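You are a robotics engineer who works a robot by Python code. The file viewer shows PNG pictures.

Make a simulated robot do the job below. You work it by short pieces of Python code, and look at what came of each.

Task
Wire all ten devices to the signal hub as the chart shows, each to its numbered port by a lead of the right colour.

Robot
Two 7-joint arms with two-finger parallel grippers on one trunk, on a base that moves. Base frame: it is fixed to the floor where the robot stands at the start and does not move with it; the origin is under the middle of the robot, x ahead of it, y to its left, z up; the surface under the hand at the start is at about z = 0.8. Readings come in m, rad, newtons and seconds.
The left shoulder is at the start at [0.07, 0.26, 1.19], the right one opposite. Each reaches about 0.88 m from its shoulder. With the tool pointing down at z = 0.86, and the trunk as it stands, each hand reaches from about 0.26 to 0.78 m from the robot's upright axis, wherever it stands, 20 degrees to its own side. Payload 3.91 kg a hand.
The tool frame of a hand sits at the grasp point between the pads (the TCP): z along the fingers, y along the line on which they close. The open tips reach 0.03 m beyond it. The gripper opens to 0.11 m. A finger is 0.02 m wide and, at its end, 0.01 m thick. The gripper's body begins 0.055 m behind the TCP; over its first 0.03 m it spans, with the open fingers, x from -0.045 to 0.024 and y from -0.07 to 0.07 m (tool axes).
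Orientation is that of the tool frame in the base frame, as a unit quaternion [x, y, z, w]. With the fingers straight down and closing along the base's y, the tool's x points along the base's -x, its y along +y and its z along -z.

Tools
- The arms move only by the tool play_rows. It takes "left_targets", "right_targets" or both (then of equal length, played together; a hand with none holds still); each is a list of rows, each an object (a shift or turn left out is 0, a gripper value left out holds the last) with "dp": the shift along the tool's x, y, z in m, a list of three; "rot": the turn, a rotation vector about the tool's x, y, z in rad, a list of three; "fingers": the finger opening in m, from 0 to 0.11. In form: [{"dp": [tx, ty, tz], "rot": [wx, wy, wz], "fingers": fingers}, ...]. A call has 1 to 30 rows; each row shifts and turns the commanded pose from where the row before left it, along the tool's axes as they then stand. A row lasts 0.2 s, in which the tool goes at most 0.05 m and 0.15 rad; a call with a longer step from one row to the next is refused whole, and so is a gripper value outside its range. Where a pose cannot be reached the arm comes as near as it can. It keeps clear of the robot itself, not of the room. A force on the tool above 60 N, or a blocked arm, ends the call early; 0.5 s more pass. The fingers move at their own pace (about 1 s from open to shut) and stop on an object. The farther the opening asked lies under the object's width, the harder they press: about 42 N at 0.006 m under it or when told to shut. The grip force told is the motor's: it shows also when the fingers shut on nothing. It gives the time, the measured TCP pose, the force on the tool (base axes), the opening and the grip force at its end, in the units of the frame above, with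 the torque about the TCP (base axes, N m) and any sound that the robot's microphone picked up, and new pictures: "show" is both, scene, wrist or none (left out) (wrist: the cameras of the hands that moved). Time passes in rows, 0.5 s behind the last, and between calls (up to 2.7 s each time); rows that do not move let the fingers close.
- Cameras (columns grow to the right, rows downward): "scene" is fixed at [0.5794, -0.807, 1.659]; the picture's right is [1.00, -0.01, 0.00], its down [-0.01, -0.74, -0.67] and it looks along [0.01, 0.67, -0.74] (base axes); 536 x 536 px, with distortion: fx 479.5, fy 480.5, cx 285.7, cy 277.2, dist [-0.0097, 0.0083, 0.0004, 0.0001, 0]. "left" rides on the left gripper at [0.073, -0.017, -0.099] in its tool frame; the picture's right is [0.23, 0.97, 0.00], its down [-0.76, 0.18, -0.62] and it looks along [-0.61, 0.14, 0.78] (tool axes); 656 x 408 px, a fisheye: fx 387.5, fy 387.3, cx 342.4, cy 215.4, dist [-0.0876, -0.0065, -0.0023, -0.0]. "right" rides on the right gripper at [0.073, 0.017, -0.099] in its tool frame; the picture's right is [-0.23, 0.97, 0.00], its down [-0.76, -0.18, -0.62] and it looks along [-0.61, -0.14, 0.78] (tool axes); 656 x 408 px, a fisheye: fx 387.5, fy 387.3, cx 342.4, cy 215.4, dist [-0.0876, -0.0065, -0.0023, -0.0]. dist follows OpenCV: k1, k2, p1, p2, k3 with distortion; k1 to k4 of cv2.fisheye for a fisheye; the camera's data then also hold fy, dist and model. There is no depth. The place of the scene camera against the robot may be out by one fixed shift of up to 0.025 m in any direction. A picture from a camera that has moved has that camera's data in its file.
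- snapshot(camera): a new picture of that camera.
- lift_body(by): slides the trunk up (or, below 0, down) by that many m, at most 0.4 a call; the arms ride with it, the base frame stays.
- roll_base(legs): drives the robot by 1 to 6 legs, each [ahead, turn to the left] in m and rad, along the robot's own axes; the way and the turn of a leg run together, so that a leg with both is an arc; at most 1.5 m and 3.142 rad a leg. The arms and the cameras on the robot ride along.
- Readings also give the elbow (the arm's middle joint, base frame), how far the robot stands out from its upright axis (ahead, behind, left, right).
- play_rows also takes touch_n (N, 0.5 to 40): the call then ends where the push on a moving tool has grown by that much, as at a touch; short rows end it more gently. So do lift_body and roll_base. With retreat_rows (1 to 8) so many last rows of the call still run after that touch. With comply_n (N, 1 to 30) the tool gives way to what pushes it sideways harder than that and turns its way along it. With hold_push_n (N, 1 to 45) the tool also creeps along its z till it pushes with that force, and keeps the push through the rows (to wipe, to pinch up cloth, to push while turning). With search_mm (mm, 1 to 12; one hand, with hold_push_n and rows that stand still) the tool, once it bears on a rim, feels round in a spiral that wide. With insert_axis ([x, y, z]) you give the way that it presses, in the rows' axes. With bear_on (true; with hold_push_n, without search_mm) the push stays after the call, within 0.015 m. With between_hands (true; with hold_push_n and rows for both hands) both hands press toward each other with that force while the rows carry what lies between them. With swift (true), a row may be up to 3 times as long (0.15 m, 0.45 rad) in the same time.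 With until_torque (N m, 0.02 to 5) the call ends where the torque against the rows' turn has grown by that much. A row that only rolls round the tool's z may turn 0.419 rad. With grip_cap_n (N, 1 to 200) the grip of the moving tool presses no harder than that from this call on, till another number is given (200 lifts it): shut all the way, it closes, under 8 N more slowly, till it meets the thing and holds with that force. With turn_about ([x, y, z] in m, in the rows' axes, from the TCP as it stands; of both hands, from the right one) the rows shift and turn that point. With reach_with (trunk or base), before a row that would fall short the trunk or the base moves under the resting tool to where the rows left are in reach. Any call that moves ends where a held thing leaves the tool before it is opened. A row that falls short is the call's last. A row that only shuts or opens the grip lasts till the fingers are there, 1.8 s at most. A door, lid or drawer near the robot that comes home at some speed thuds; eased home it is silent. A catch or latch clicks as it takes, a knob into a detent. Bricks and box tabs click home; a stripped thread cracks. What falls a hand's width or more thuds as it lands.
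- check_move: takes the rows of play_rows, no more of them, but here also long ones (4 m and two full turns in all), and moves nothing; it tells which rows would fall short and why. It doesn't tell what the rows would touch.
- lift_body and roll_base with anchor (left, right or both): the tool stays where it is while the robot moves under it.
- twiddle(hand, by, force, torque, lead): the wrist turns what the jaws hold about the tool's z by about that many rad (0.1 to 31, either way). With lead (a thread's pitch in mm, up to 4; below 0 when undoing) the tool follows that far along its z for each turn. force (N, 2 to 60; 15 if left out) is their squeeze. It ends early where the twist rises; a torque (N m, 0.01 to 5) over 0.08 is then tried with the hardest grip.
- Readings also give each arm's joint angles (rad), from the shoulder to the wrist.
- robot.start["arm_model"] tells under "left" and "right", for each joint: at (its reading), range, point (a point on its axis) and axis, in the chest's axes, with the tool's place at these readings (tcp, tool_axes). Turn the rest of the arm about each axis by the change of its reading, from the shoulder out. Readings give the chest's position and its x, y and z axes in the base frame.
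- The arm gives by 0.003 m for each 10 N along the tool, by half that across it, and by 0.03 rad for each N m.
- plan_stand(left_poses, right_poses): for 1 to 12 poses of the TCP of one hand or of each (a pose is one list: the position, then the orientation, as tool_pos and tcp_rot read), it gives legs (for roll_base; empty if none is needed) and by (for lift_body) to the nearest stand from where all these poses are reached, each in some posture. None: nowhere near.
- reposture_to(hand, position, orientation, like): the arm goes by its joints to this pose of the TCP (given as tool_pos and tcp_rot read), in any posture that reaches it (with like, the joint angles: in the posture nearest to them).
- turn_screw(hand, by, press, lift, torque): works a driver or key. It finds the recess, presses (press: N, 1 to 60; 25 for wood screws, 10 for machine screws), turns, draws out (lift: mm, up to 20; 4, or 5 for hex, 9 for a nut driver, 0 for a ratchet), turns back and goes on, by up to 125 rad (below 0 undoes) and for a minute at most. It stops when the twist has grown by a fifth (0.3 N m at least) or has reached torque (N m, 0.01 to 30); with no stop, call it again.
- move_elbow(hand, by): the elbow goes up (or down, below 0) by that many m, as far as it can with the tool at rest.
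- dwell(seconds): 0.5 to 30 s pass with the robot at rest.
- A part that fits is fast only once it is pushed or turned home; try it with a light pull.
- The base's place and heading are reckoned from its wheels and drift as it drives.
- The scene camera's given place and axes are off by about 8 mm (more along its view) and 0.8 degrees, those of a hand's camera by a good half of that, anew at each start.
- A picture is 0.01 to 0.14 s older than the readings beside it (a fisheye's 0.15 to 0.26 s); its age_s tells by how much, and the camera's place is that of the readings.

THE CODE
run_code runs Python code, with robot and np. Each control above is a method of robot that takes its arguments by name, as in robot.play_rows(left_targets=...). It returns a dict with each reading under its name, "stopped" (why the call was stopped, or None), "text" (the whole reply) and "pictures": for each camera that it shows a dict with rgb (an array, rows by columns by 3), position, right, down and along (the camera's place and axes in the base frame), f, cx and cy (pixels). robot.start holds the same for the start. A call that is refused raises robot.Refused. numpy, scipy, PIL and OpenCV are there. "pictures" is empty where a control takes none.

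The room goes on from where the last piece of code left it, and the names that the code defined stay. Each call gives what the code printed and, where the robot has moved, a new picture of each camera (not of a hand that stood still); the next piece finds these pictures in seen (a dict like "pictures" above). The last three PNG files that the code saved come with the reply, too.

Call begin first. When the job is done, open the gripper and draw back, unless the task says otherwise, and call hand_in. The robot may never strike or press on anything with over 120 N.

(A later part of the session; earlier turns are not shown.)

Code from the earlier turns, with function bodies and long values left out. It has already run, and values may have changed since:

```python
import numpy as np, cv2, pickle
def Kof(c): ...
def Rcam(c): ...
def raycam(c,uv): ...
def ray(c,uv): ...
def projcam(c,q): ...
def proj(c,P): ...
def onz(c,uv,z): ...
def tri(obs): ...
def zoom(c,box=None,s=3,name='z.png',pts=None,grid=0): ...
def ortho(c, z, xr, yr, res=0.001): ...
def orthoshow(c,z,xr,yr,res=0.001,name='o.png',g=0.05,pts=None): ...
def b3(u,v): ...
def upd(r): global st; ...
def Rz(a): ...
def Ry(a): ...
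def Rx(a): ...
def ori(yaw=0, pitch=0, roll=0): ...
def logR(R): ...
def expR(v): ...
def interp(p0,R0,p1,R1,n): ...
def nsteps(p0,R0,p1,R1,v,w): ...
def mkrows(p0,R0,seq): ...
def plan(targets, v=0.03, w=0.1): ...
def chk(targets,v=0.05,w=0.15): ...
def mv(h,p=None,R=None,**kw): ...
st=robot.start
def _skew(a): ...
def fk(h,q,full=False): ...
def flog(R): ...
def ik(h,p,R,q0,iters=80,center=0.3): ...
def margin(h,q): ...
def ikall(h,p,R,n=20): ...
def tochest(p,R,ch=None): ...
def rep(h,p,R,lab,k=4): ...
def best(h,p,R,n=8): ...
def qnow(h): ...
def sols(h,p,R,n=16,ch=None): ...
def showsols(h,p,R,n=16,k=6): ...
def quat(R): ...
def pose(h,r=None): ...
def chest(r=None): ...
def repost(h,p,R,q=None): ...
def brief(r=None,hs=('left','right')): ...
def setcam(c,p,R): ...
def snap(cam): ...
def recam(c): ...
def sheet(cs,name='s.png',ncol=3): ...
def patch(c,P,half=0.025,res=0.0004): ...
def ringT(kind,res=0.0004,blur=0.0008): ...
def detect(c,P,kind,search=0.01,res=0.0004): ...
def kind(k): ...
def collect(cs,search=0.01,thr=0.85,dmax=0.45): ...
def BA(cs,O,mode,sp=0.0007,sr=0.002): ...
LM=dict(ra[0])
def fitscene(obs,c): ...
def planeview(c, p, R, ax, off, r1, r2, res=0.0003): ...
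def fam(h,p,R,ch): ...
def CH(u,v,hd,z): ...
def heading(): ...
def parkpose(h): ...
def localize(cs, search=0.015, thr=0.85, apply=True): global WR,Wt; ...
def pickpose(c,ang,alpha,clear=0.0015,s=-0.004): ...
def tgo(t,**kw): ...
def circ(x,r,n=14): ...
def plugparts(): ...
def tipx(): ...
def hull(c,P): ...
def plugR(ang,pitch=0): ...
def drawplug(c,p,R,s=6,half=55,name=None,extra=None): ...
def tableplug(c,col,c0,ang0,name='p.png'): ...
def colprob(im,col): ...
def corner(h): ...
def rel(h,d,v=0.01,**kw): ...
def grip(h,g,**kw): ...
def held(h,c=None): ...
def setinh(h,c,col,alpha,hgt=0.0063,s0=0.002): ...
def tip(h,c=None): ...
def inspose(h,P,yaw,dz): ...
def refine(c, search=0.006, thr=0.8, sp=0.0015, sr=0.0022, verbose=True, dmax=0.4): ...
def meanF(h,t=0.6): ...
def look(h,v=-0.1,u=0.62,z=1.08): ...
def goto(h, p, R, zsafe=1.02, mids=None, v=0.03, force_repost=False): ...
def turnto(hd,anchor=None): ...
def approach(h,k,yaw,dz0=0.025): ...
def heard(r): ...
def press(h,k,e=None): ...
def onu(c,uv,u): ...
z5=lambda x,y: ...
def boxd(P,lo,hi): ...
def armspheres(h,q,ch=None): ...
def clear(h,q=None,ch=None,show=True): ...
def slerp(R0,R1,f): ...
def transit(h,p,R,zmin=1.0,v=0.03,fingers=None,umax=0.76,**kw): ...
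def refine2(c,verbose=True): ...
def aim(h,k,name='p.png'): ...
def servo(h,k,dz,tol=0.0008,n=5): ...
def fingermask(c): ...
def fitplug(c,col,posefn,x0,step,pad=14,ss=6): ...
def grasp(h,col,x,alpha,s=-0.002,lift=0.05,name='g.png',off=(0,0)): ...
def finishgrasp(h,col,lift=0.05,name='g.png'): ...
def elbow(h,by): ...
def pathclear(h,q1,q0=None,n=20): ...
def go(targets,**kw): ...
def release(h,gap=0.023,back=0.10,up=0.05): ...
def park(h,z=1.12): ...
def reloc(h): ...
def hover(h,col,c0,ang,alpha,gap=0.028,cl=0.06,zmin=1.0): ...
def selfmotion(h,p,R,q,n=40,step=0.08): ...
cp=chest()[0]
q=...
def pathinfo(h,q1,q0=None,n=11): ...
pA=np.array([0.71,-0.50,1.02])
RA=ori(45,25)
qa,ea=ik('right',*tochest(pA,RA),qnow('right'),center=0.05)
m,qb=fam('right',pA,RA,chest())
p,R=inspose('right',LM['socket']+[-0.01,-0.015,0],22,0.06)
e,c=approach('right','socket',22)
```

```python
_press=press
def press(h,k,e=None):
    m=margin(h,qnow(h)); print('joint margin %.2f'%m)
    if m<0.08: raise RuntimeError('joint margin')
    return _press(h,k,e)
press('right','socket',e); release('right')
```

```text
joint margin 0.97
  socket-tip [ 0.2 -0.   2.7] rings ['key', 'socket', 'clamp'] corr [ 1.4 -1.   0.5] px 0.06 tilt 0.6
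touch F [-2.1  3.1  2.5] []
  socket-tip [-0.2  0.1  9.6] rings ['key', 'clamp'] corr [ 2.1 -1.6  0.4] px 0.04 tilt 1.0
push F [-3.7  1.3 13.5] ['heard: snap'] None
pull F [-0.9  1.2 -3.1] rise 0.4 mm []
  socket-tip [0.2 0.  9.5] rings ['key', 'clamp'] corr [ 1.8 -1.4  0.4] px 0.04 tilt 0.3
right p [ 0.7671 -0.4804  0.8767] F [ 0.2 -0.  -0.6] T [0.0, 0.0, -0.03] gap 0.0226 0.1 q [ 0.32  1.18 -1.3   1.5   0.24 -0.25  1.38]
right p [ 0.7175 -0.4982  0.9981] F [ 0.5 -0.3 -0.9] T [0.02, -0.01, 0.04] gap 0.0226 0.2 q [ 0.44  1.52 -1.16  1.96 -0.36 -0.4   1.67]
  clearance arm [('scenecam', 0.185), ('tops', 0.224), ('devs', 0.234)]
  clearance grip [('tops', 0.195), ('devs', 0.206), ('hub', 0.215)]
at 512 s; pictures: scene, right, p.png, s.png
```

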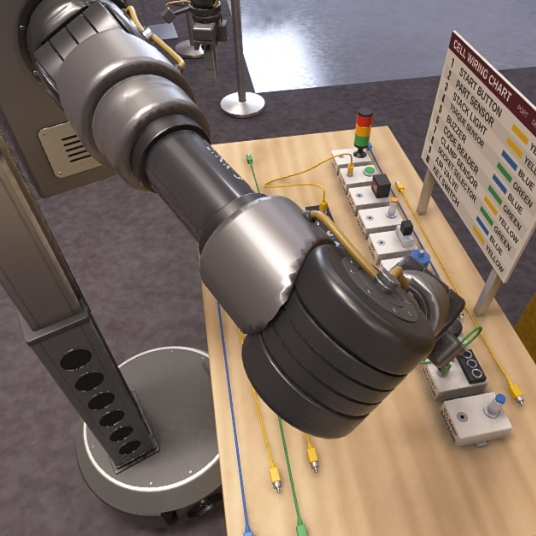

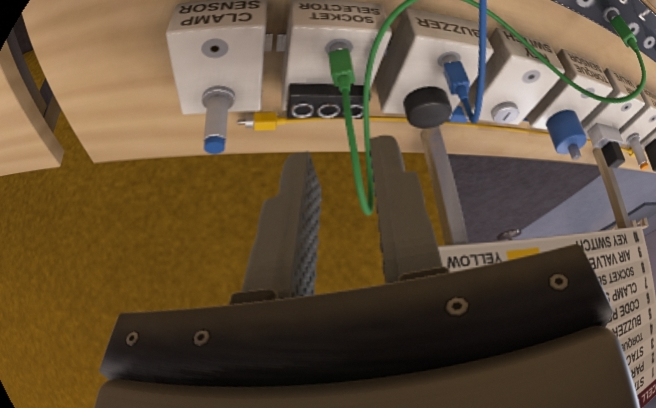

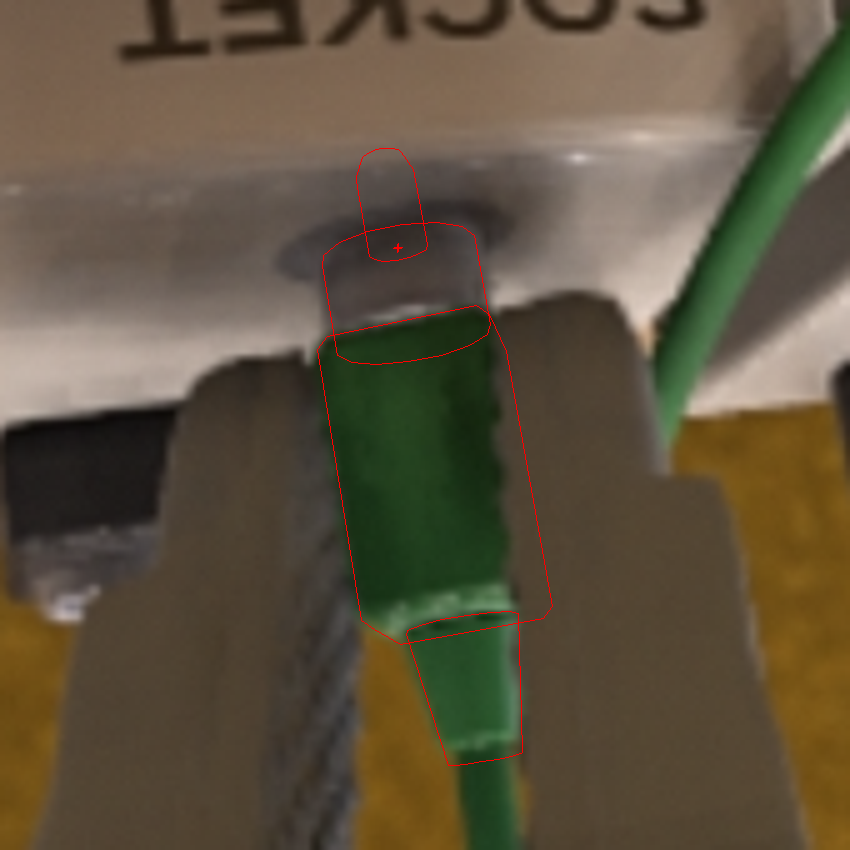

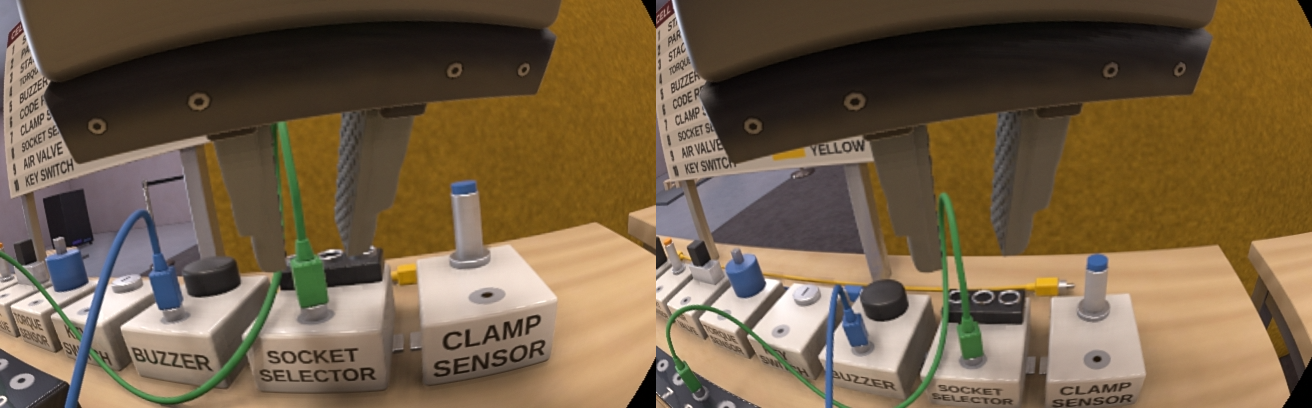

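```python
park('right'); turnto(-22); c=reloc('left')
zoom(c['rgb'][::-1,::-1],None,2,'l.png')
x=hover('left','g',(0.532,0.335),91,46)
```

```text
park path clearance [0.1853 0.1819] zmin 0.99
right p [ 0.6553 -0.2735  1.1193] F [-1.   0.8  0.5] T [-0.02, 0.01, 0.0] gap 0.0226 0.0 q [ 1.86  0.78 -2.1   2.21 -1.19 -0.02  2.34]
heading -20.9 chest [ 0.1584 -0.1364  1.4071] None
localize n=8 shift 2.7 -5.3 mm yaw -0.30 rms 0.2
localize n=8 shift -0.0 0.0 mm yaw -0.01 rms 0.2
margin 0.19 [ 0.8885  0.7925 -2.2769  1.5733 -1.2743 -0.6876  1.5791]
  clearance arm [('table', 0.066), ('hub', 0.123), ('devs', 0.175)]
  clearance grip [('table', 0.037), ('devs', 0.175), ('hub', 0.185)]
NO PATH left hand would fall short: row 12 (row 12: joint 3, 5 at its end (1 is at the shoulder); short by 0.035 m and 0.14 rad; another posture of the arm reaches the last pose; with reach_with the robot looks for a place from which the rows are in reach)
Traceback (most recent call last):
  File "code79", line 4, in <module>
    x=hover('left','g',(0.532,0.335),91,46)
  File "code67", line 6, in hover
    transit(h,np.r_[p[:2],zmin],R,zmin=zmin,fingers=gap,quiet=True)
    ~~~~~~~^^^^^^^^^^^^^^^^^^^^^^^^^^^^^^^^^^^^^^^^^^^^^^^^^^^^^^^^
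  File "code45", line 16, in transit
    print('NO PATH',s); raise RuntimeError('no path')
                        ^^^^^^^^^^^^^^^^^^^^^^^^^^^^^
RuntimeError: no path
at 518 s; pictures: scene, right, left, l.png
```

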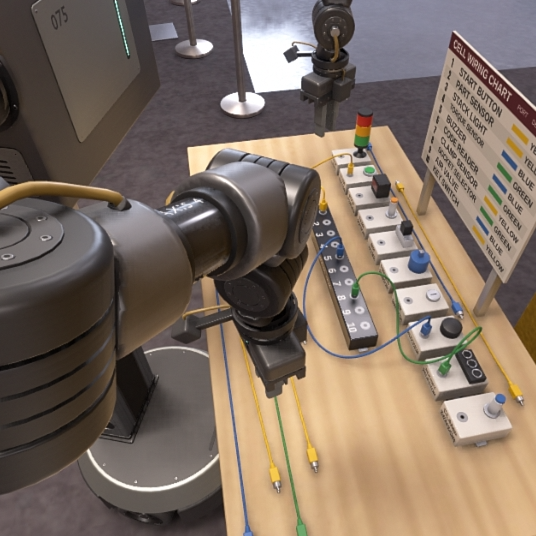

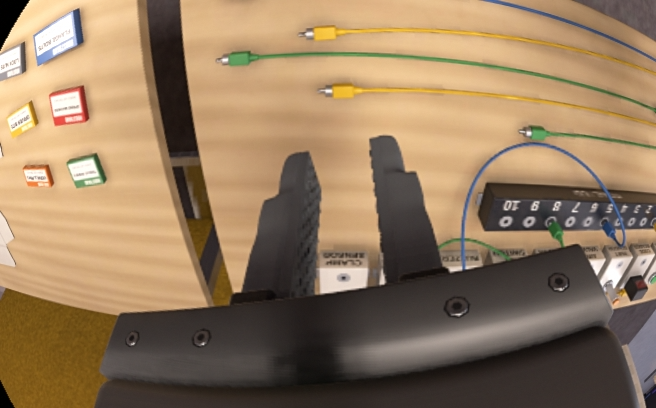

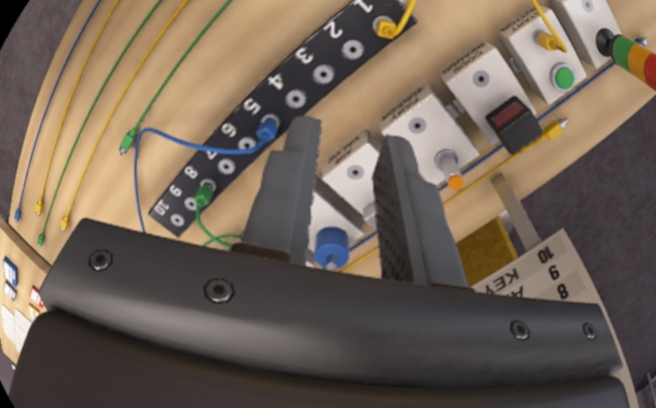

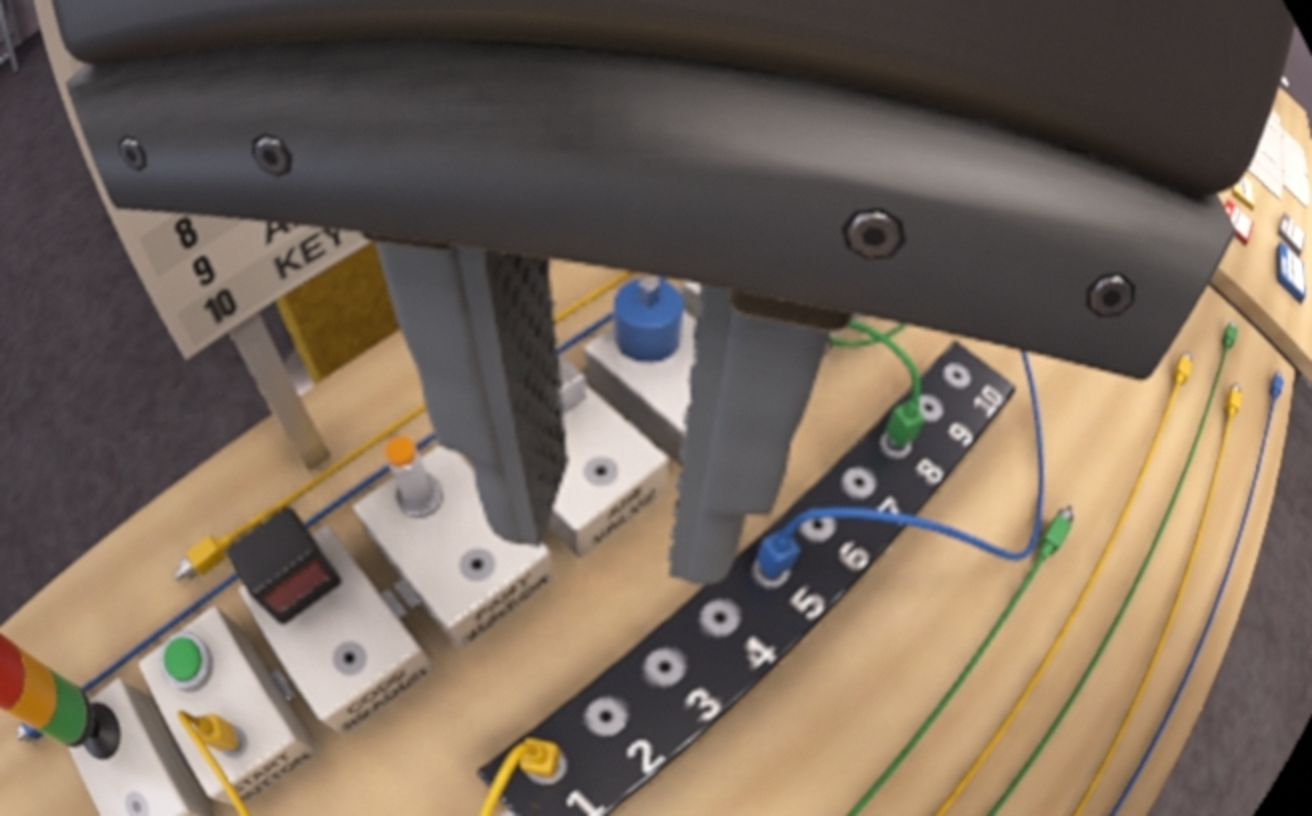

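```python
def bestheading(h,poses,hds):
    cp=chest()[0]
    for hd in hds:
        ch=CH(cp[0],cp[1],hd,cp[2]); rs=[fam(h,p,R,ch) for p,R in poses]
        print(hd,[('%.2f'%m,None if q is None else 'j2=%.2f'%q[1]) for m,q in rs])
def hover(h,col,c0,ang,alpha,gap=0.028,cl=0.06,zmin=1.0):
    p,R=pickpose(c0,ang,alpha,clear=cl)
    m,q=fam(h,*pickpose(c0,ang,alpha),chest()); print('margin %.2f'%m,q)
    if q is not None: clear(h,q)
    for a in (alpha,30,15):
        try:
            transit(h,np.r_[p[:2],zmin],ori(ang-180,-a),zmin=zmin,fingers=gap,quiet=True); break
        except RuntimeError:
            if a==15: raise
    r=tgo({h:[(p,R)]},v=0.015,w=0.08,touch_n=4); clear(h)
    c=snap(h); return tableplug(c,col,c0,ang)
bestheading('left',[pickpose((0.532,0.335),91,45),pickpose((0.532,0.335),91,45,0.1),inspose('left',LM[4],-15,0)],(-20,-30,-40,-50))
turnto(-33); c=reloc('left')
x=hover('left','g',(0.532,0.335),91,45)
```

```text
-20 [('0.20', 'j2=0.79'), ('0.03', 'j2=0.87'), ('0.36', 'j2=0.55')]
-30 [('0.30', 'j2=0.95'), ('0.08', 'j2=1.08'), ('0.18', 'j2=0.68')]
-40 [('0.42', 'j2=1.06'), ('0.24', 'j2=1.25'), ('0.25', 'j2=0.66')]
-50 [('0.65', 'j2=1.14'), ('0.44', 'j2=1.34'), ('0.30', 'j2=0.60')]
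heading -32.9 chest [ 0.161  -0.1388  1.4071] None
localize n=8 shift -1.4 1.3 mm yaw -0.06 rms 0.2
localize n=8 shift 0.0 -0.0 mm yaw -0.00 rms 0.2
margin 0.34 [ 0.6964  0.9848 -2.1865  1.645  -1.1242 -0.7397  1.5961]
  clearance arm [('table', 0.068), ('hub', 0.125), ('devs', 0.174)]
  clearance grip [('table', 0.039), ('devs', 0.175), ('hub', 0.186)]
NO PATH left hand would fall short: row 13 (row 13: joint 3, 5 at its end (1 is at the shoulder); short by 0.043 m and 0.122 rad; another posture of the arm reaches the last pose; with reach_with the robot looks for a place from which the rows are in reach)
left at [0.535  0.3169 1.0036] err 4.5 mm 0.5 deg F [-0.4, 0.0, -0.4] q [ 1.49  1.63 -2.52  2.26 -1.3  -0.8   1.35]
left at [0.5291 0.3167 0.8886] err 3.2 mm 0.2 deg F [1.0, 0.4, 1.0] q [ 0.8   1.08 -2.22  1.85 -1.26 -0.78  1.72]
  clearance arm [('table', 0.127), ('hub', 0.171), ('lamp', 0.201)]
  clearance grip [('table', 0.098), ('devs', 0.192), ('hub', 0.206)]
plug [ 0.5334  0.3308 91.1926] cover 0.84
at 529 s; pictures: scene, right, left, p.png
```

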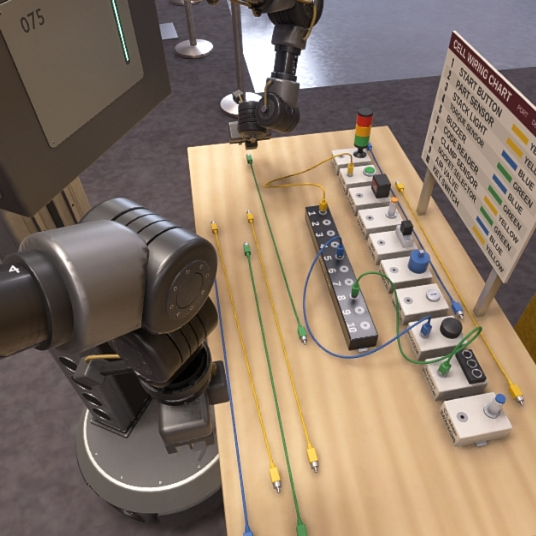

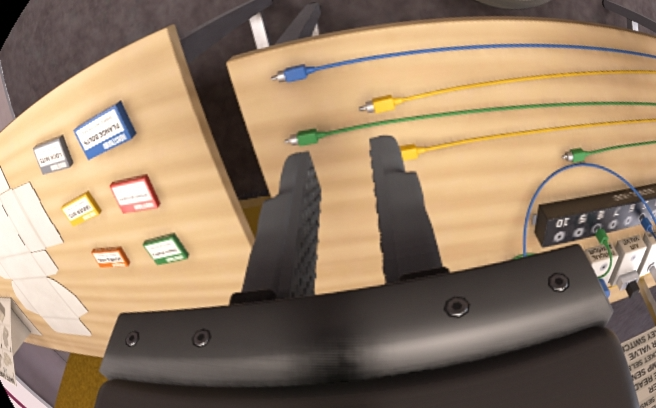

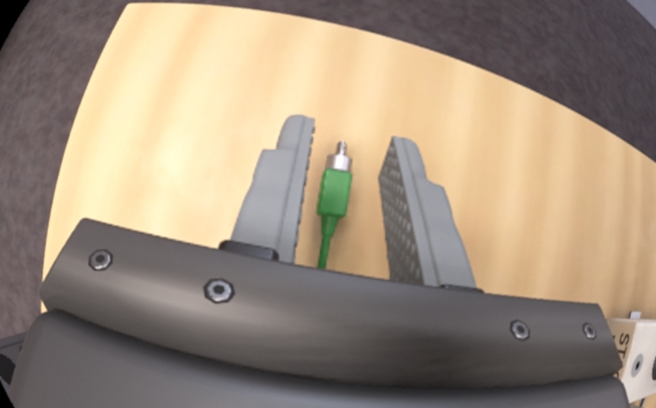

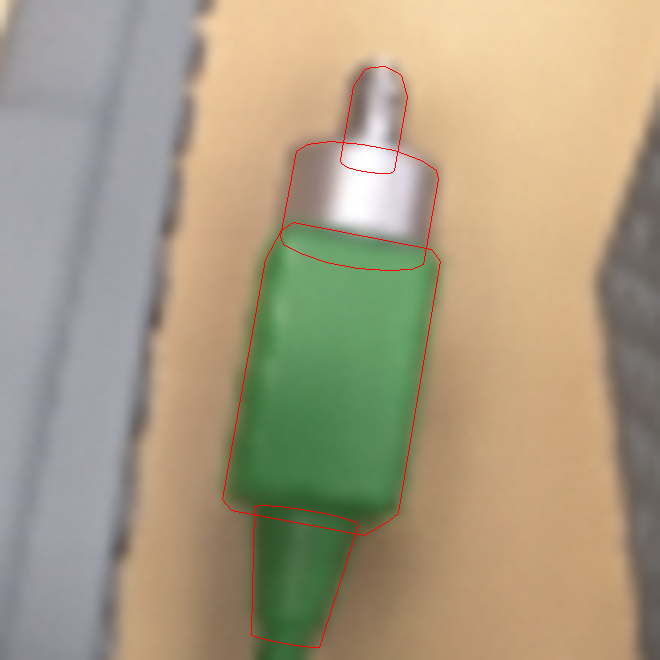

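```python
grasp('left','g',x,45)
t={'left':[((0.54,0.27,0.98),ori(-88,-25)),((0.58,0.12,1.05),ori(-65,0))]}
tgo(t,v=0.025,touch_n=4)
turnto(-12,'left'); brief(hs=('left',))
p,R=inspose('left',LM[4]+[-0.02,0.01,0],-18,0.10)
tgo({'left':[(p,R)]},v=0.025,touch_n=4); clear('left')
c=reloc('left'); zoom(c['rgb'][::-1,::-1],None,2,'l.png')
```

```text
plug [ 0.5317  0.3284 91.3542] cover 0.82
plug [ 0.5318  0.3287 91.1917] cover 0.84
touch True corner height -0.7 mm F [0.4, -0.1, 0.4]
left p [0.5336 0.314  0.8286] F [ 0.2 -0.1 -0.1] T [0.01, -0.03, 0.0] gap 0.0135 42.0 q [ 0.67  0.97 -2.15  1.6  -1.12 -0.73  1.57]
in hand: s=3.1 mm cover 0.83
left p [0.5332 0.3136 0.8793] F [-0.2 -0.5 -0.3] T [-0.04, 0.01, 0.0] gap 0.0135 42.0 q [ 0.74  1.07 -2.13  1.79 -1.27 -0.77  1.67]
left at [0.5787 0.118  1.0513] err 2.7 mm 0.3 deg F [-0.8, -0.4, -0.3] q [ 1.14  1.54 -1.7   2.51 -1.23 -0.45  1.9 ]
heading -12.2 chest [ 0.1587 -0.1374  1.4138] None
left p [0.5806 0.1165 1.0523] F [ 0.6  0.3 -0.1] T [-0.02, -0.01, -0.02] gap 0.0135 41.9 q [ 1.4   0.98 -1.76  2.3  -1.38 -0.3   1.95]
left at [ 0.6379 -0.0791  0.9866] err 1.8 mm 0.4 deg F [0.8, -0.2, -0.3] q [ 1.2   0.53 -2.12  2.11 -0.36 -1.37  2.33]
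  clearance arm [('hub', 0.197), ('table', 0.225), ('chart', 0.25)]
  clearance grip [('hub', 0.172), ('table', 0.179), ('devs', 0.234)]
localize n=4 shift -0.9 1.8 mm yaw -0.07 rms 0.5
localize n=4 shift 0.0 -0.0 mm yaw -0.00 rms 0.5
at 563 s; pictures: scene, right, left, g.png, l.png
```

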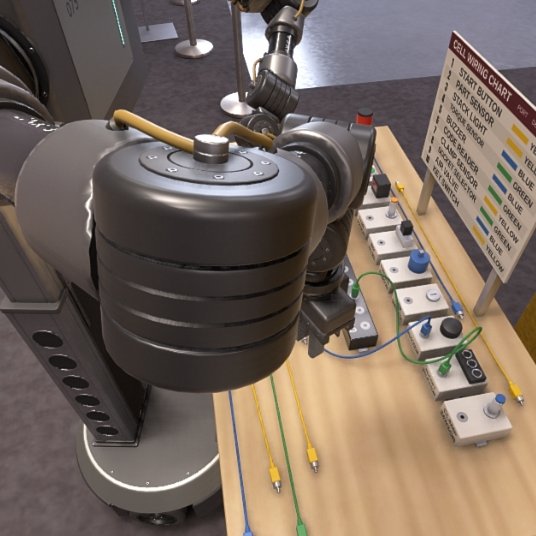

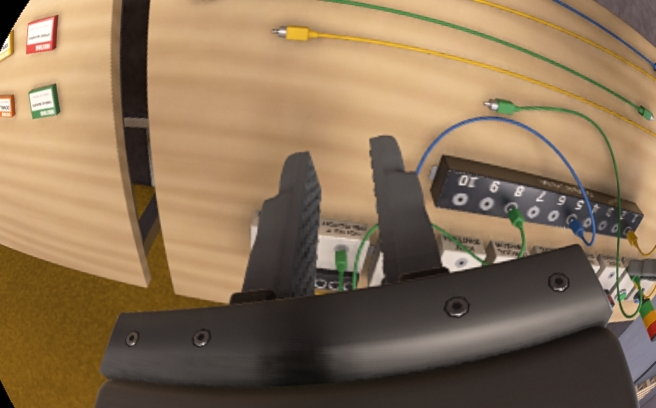

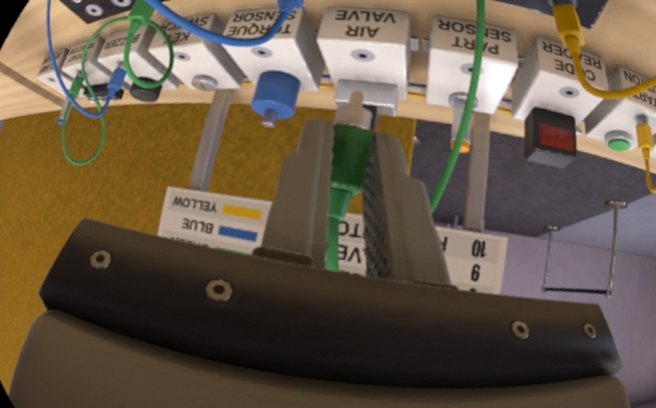

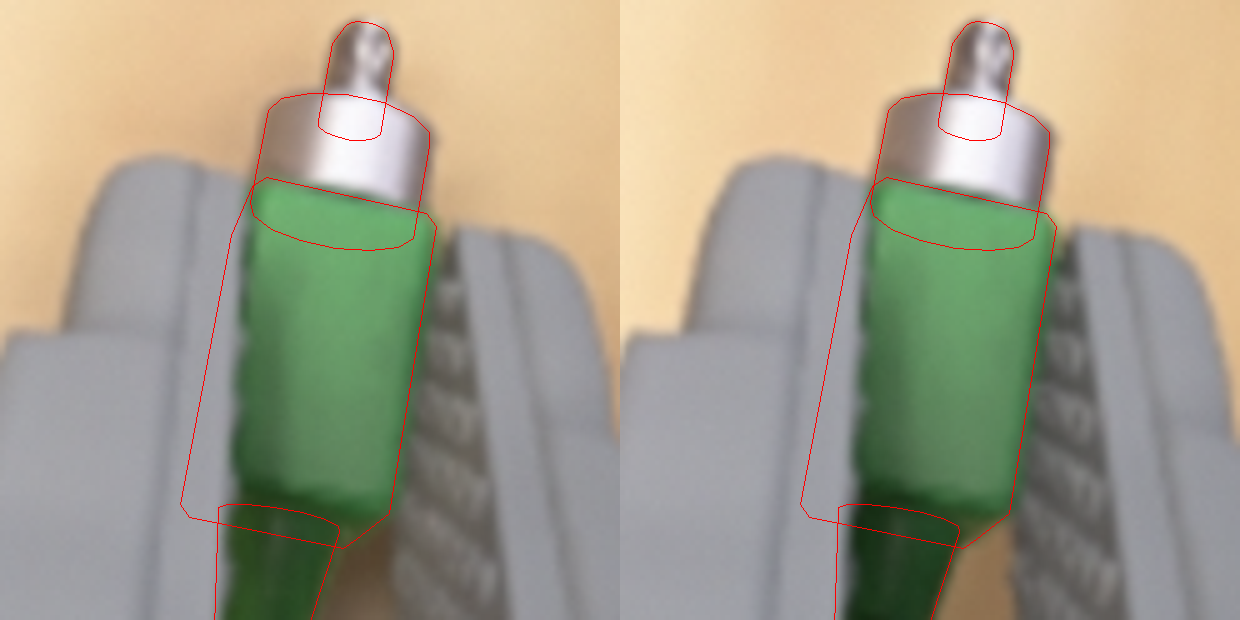

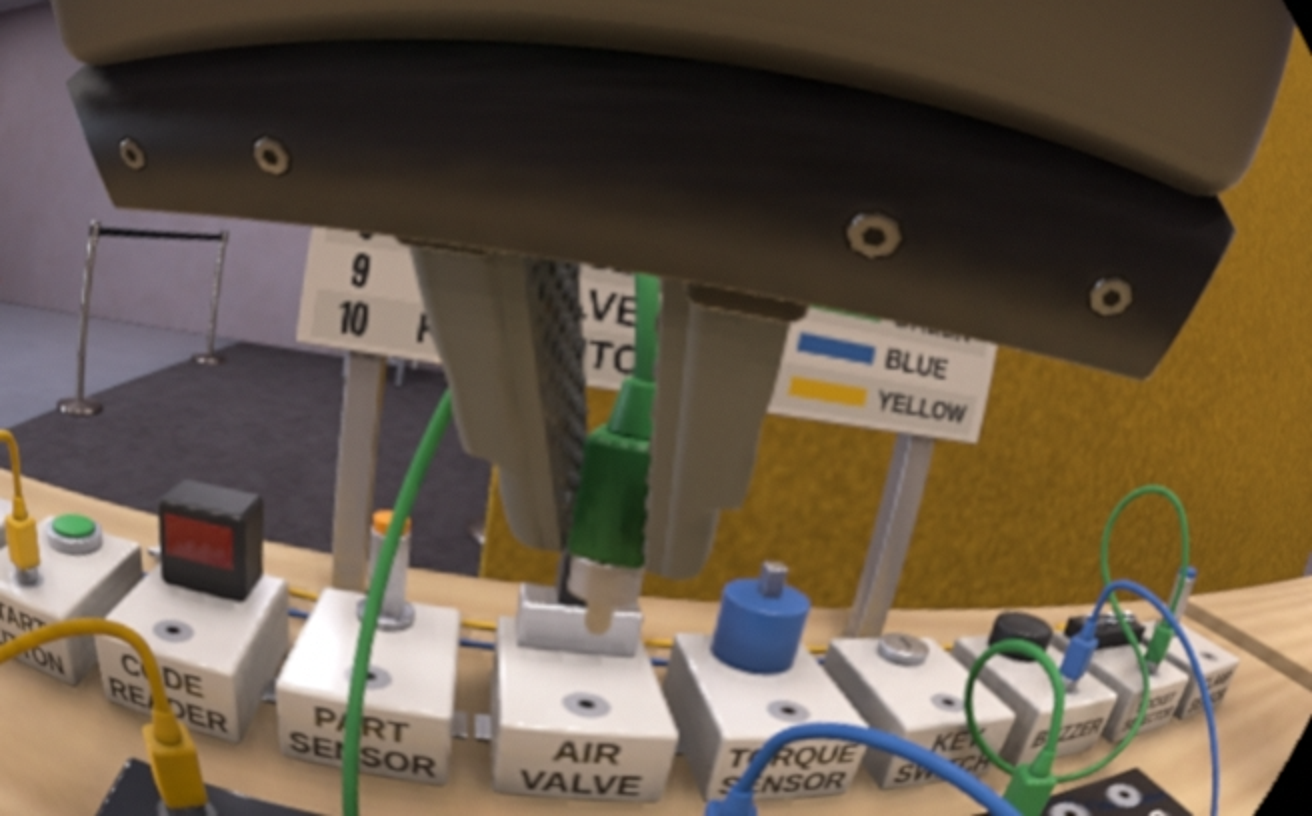

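```python
e,c=approach('left',4,-15)
```

```text
socket-tip [ -1.9   1.7 -24.3] rings [2, 3, 4, 'part', 6, 'torque', 7, 9, 10] corr [ 2.2 -2.2  0.6] px 0.45 tilt 0.3
  socket-tip [  1.   -0.3 -11.1] rings [2, 3, 4, 'part', 6, 7, 9, 10] corr [ 1.8 -2.4  0.7] px 0.19 tilt 0.4
  socket-tip [ 0.3  1.1 -6.9] rings [2, 3, 4, 'part', 6, 7, 9, 10] corr [ 1.5 -1.6  1.7] px 0.17 tilt 0.4
  socket-tip [ 0.1  1.  -5.7] rings [2, 3, 4, 'part', 6, 7, 9, 10] corr [ 1.3 -2.2  1.8] px 0.18 tilt 0.3
  socket-tip [-0.2  0.2 -5.4] rings [2, 3, 4, 'part', 6, 7, 9, 10] corr [ 1.5 -1.5  1.5] px 0.17 tilt 0.3
at 569 s; pictures: scene, left, p.png
```

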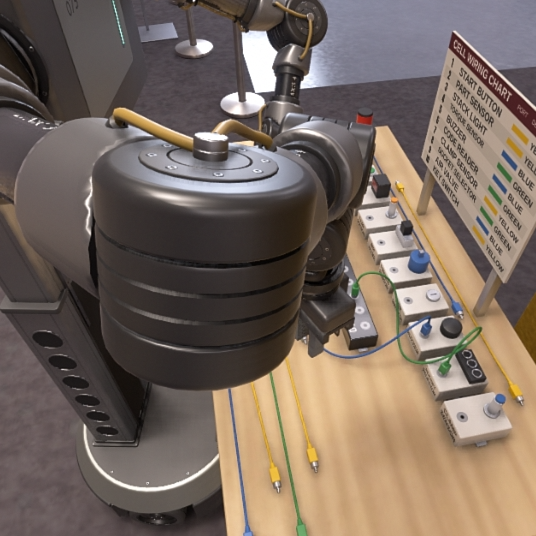

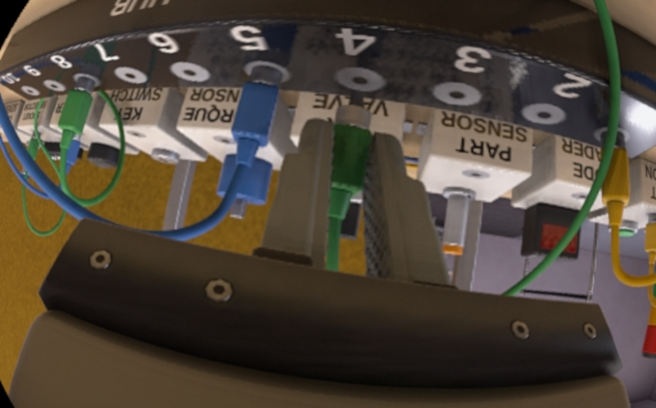

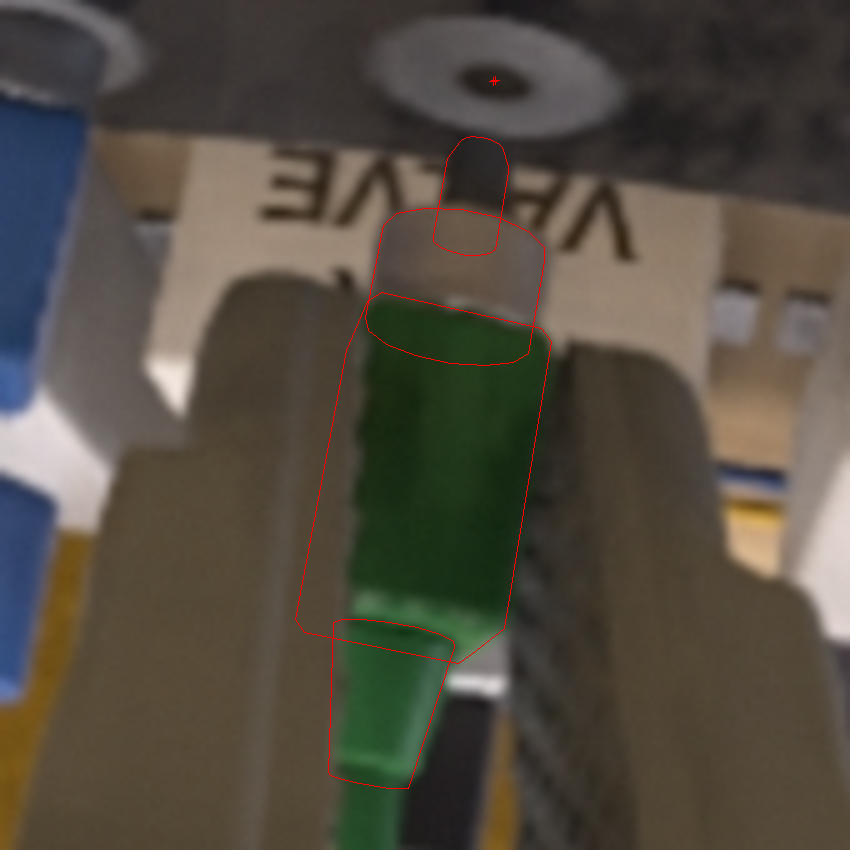

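```python
press('left',4,e); release('left')
park('left'); turnto(42); c=reloc('right')
S=snap('scene'); orthoshow(S,0.807,(0.3,1.05),(-0.8,0.5),0.0008,'o.png')
```

```text
joint margin 0.17
  socket-tip [-0.1  0.1  3.6] rings [2, 3, 'part', 6, 7, 9, 10] corr [ 1.  -2.4  0.5] px 0.17 tilt 0.2
touch F [-0.5 -2.8 -1.7] []
  socket-tip [-0.2  0.2  9.7] rings [2, 3, 'part', 6, 7, 9, 10] corr [ 3.2 -2.1  0.2] px 0.22 tilt 0.6
push F [-0.1 -2.  14.8] ['heard: snap'] None
pull F [-0.8 -0.2 -5.4] rise -0.8 mm []
  socket-tip [-0.2  0.1  9.7] rings [2, 3, 'part', 6, 7, 9, 10] corr [ 1.2 -2.1  1.4] px 0.17 tilt 0.5
left p [ 0.6561 -0.0906  0.8763] F [-1.  -0.5 -0.5] T [-0.02, 0.0, -0.01] gap 0.0229 0.0 q [ 1.13  0.33 -2.39  1.72  0.01 -1.23  2.29]
left p [ 0.603  -0.077   0.9985] F [-0.2 -0.4 -0.4] T [0.0, 0.01, 0.03] gap 0.0229 0.1 q [ 0.14  0.39 -0.78  2.19  0.08 -1.64  0.75]
  clearance arm [('table', 0.179), ('hub', 0.229), ('devs', 0.295)]
  clearance grip [('hub', 0.204), ('table', 0.227), ('devs', 0.268)]
park path clearance [0.1789 0.2044] zmin 1.00
left p [0.6317 0.0685 1.1202] F [ 0.5 -0.1 -0.1] T [0.0, 0.0, 0.03] gap 0.0229 0.1 q [ 1.84  0.78 -2.1   2.2  -1.19 -0.04  2.33]
heading 40.6 chest [ 0.1584 -0.1353  1.4118] None
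localize n=4 shift -0.5 3.6 mm yaw 0.51 rms 0.2
localize n=4 shift -0.0 0.0 mm yaw 0.07 rms 0.2
at 595 s; pictures: scene, right, left, p.png, s.png, o.png
```

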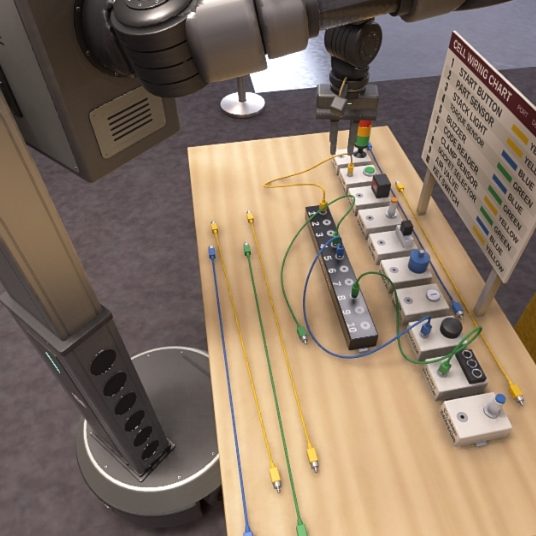

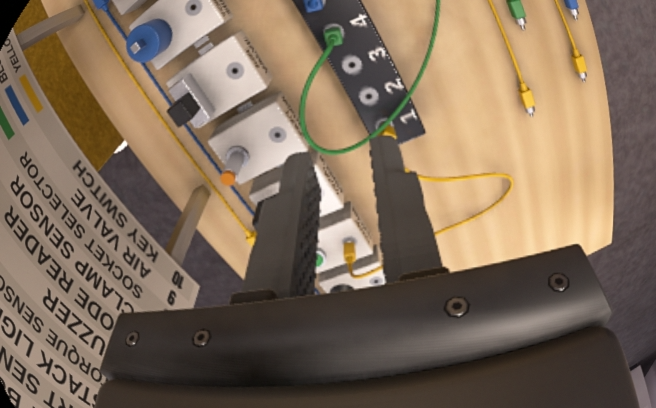

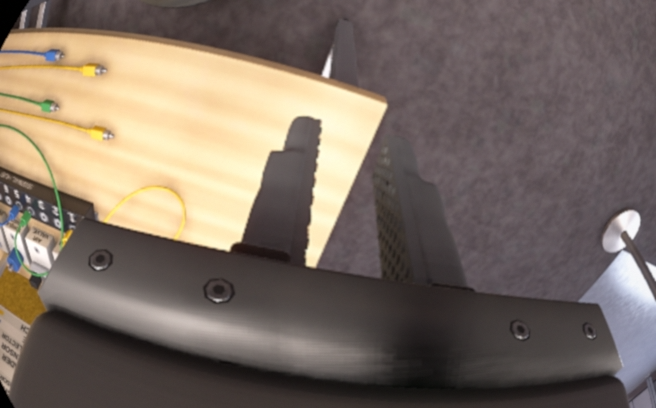

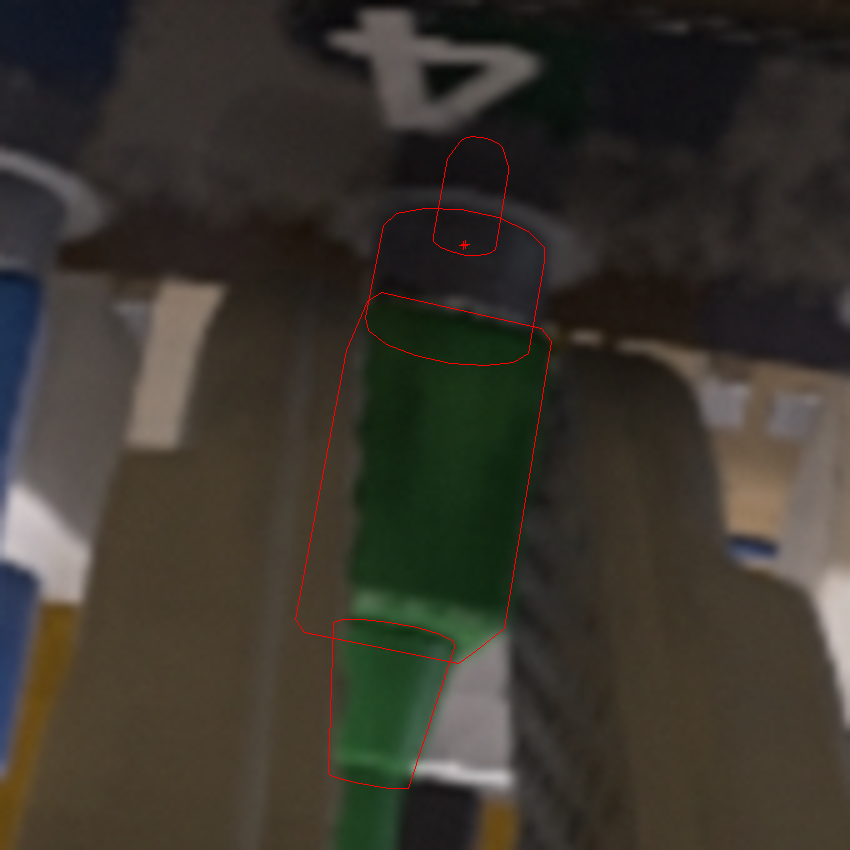

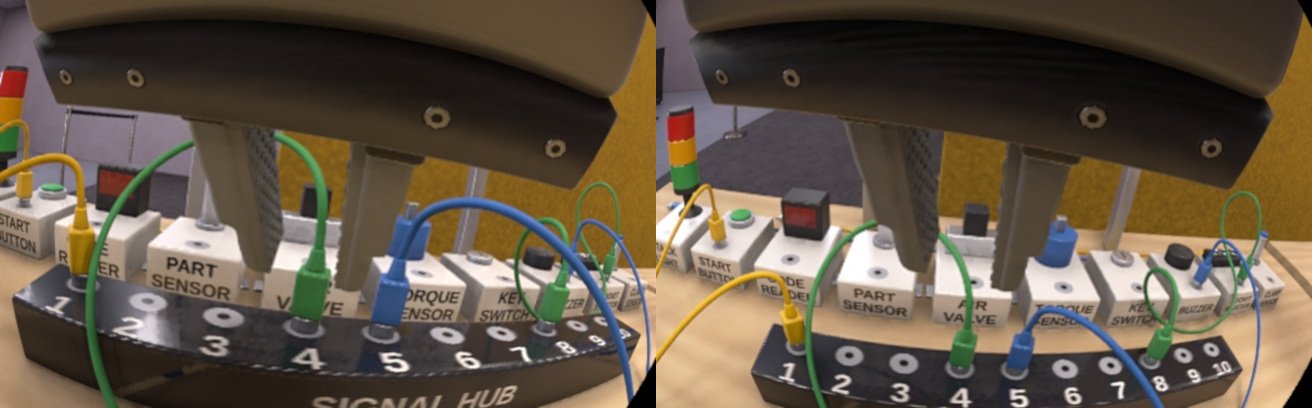

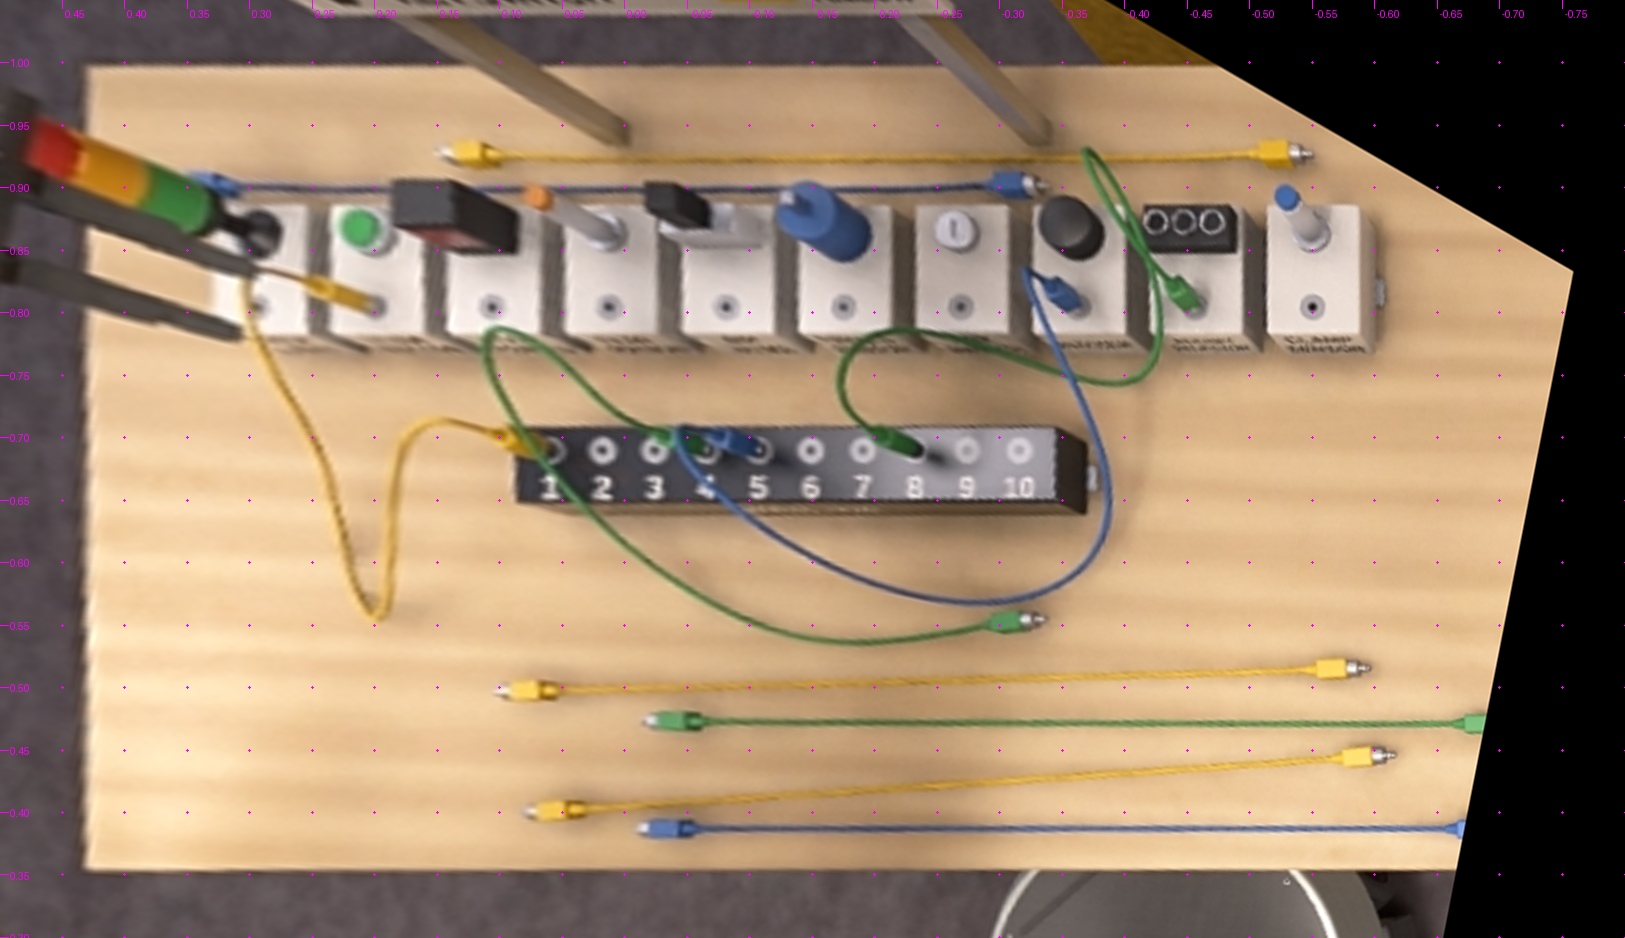

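```python
x=hover('right','g',(0.552,-0.304),-85,45,gap=0.025,cl=0.07)
c=snap('right'); S=snap('scene'); zoom(c,None,2,'r.png',grid=20); zoom(S,(260,260,400,400),8,'z.png',grid=10)
```

```text
margin 0.14 [ 0.9862  0.3354 -2.3947  1.6226 -1.3292 -0.2427  2.1729]
  clearance arm [('table', 0.068), ('hub', 0.076), ('chart', 0.172)]
  clearance grip [('hub', 0.035), ('table', 0.039), ('devs', 0.163)]
right at [ 0.5516 -0.2861  0.8993] err 1.4 mm 0.5 deg F [0.2, -0.1, -0.1] q [ 1.18  0.34 -2.49  1.94 -1.31 -0.18  2.37]
  clearance arm [('hub', 0.125), ('table', 0.137), ('chart', 0.143)]
  clearance grip [('hub', 0.086), ('table', 0.107), ('devs', 0.181)]
plug [  0.5501  -0.3064 -83.1231] cover 0.81
at 601 s; pictures: scene, right, p.png, r.png, z.png
```

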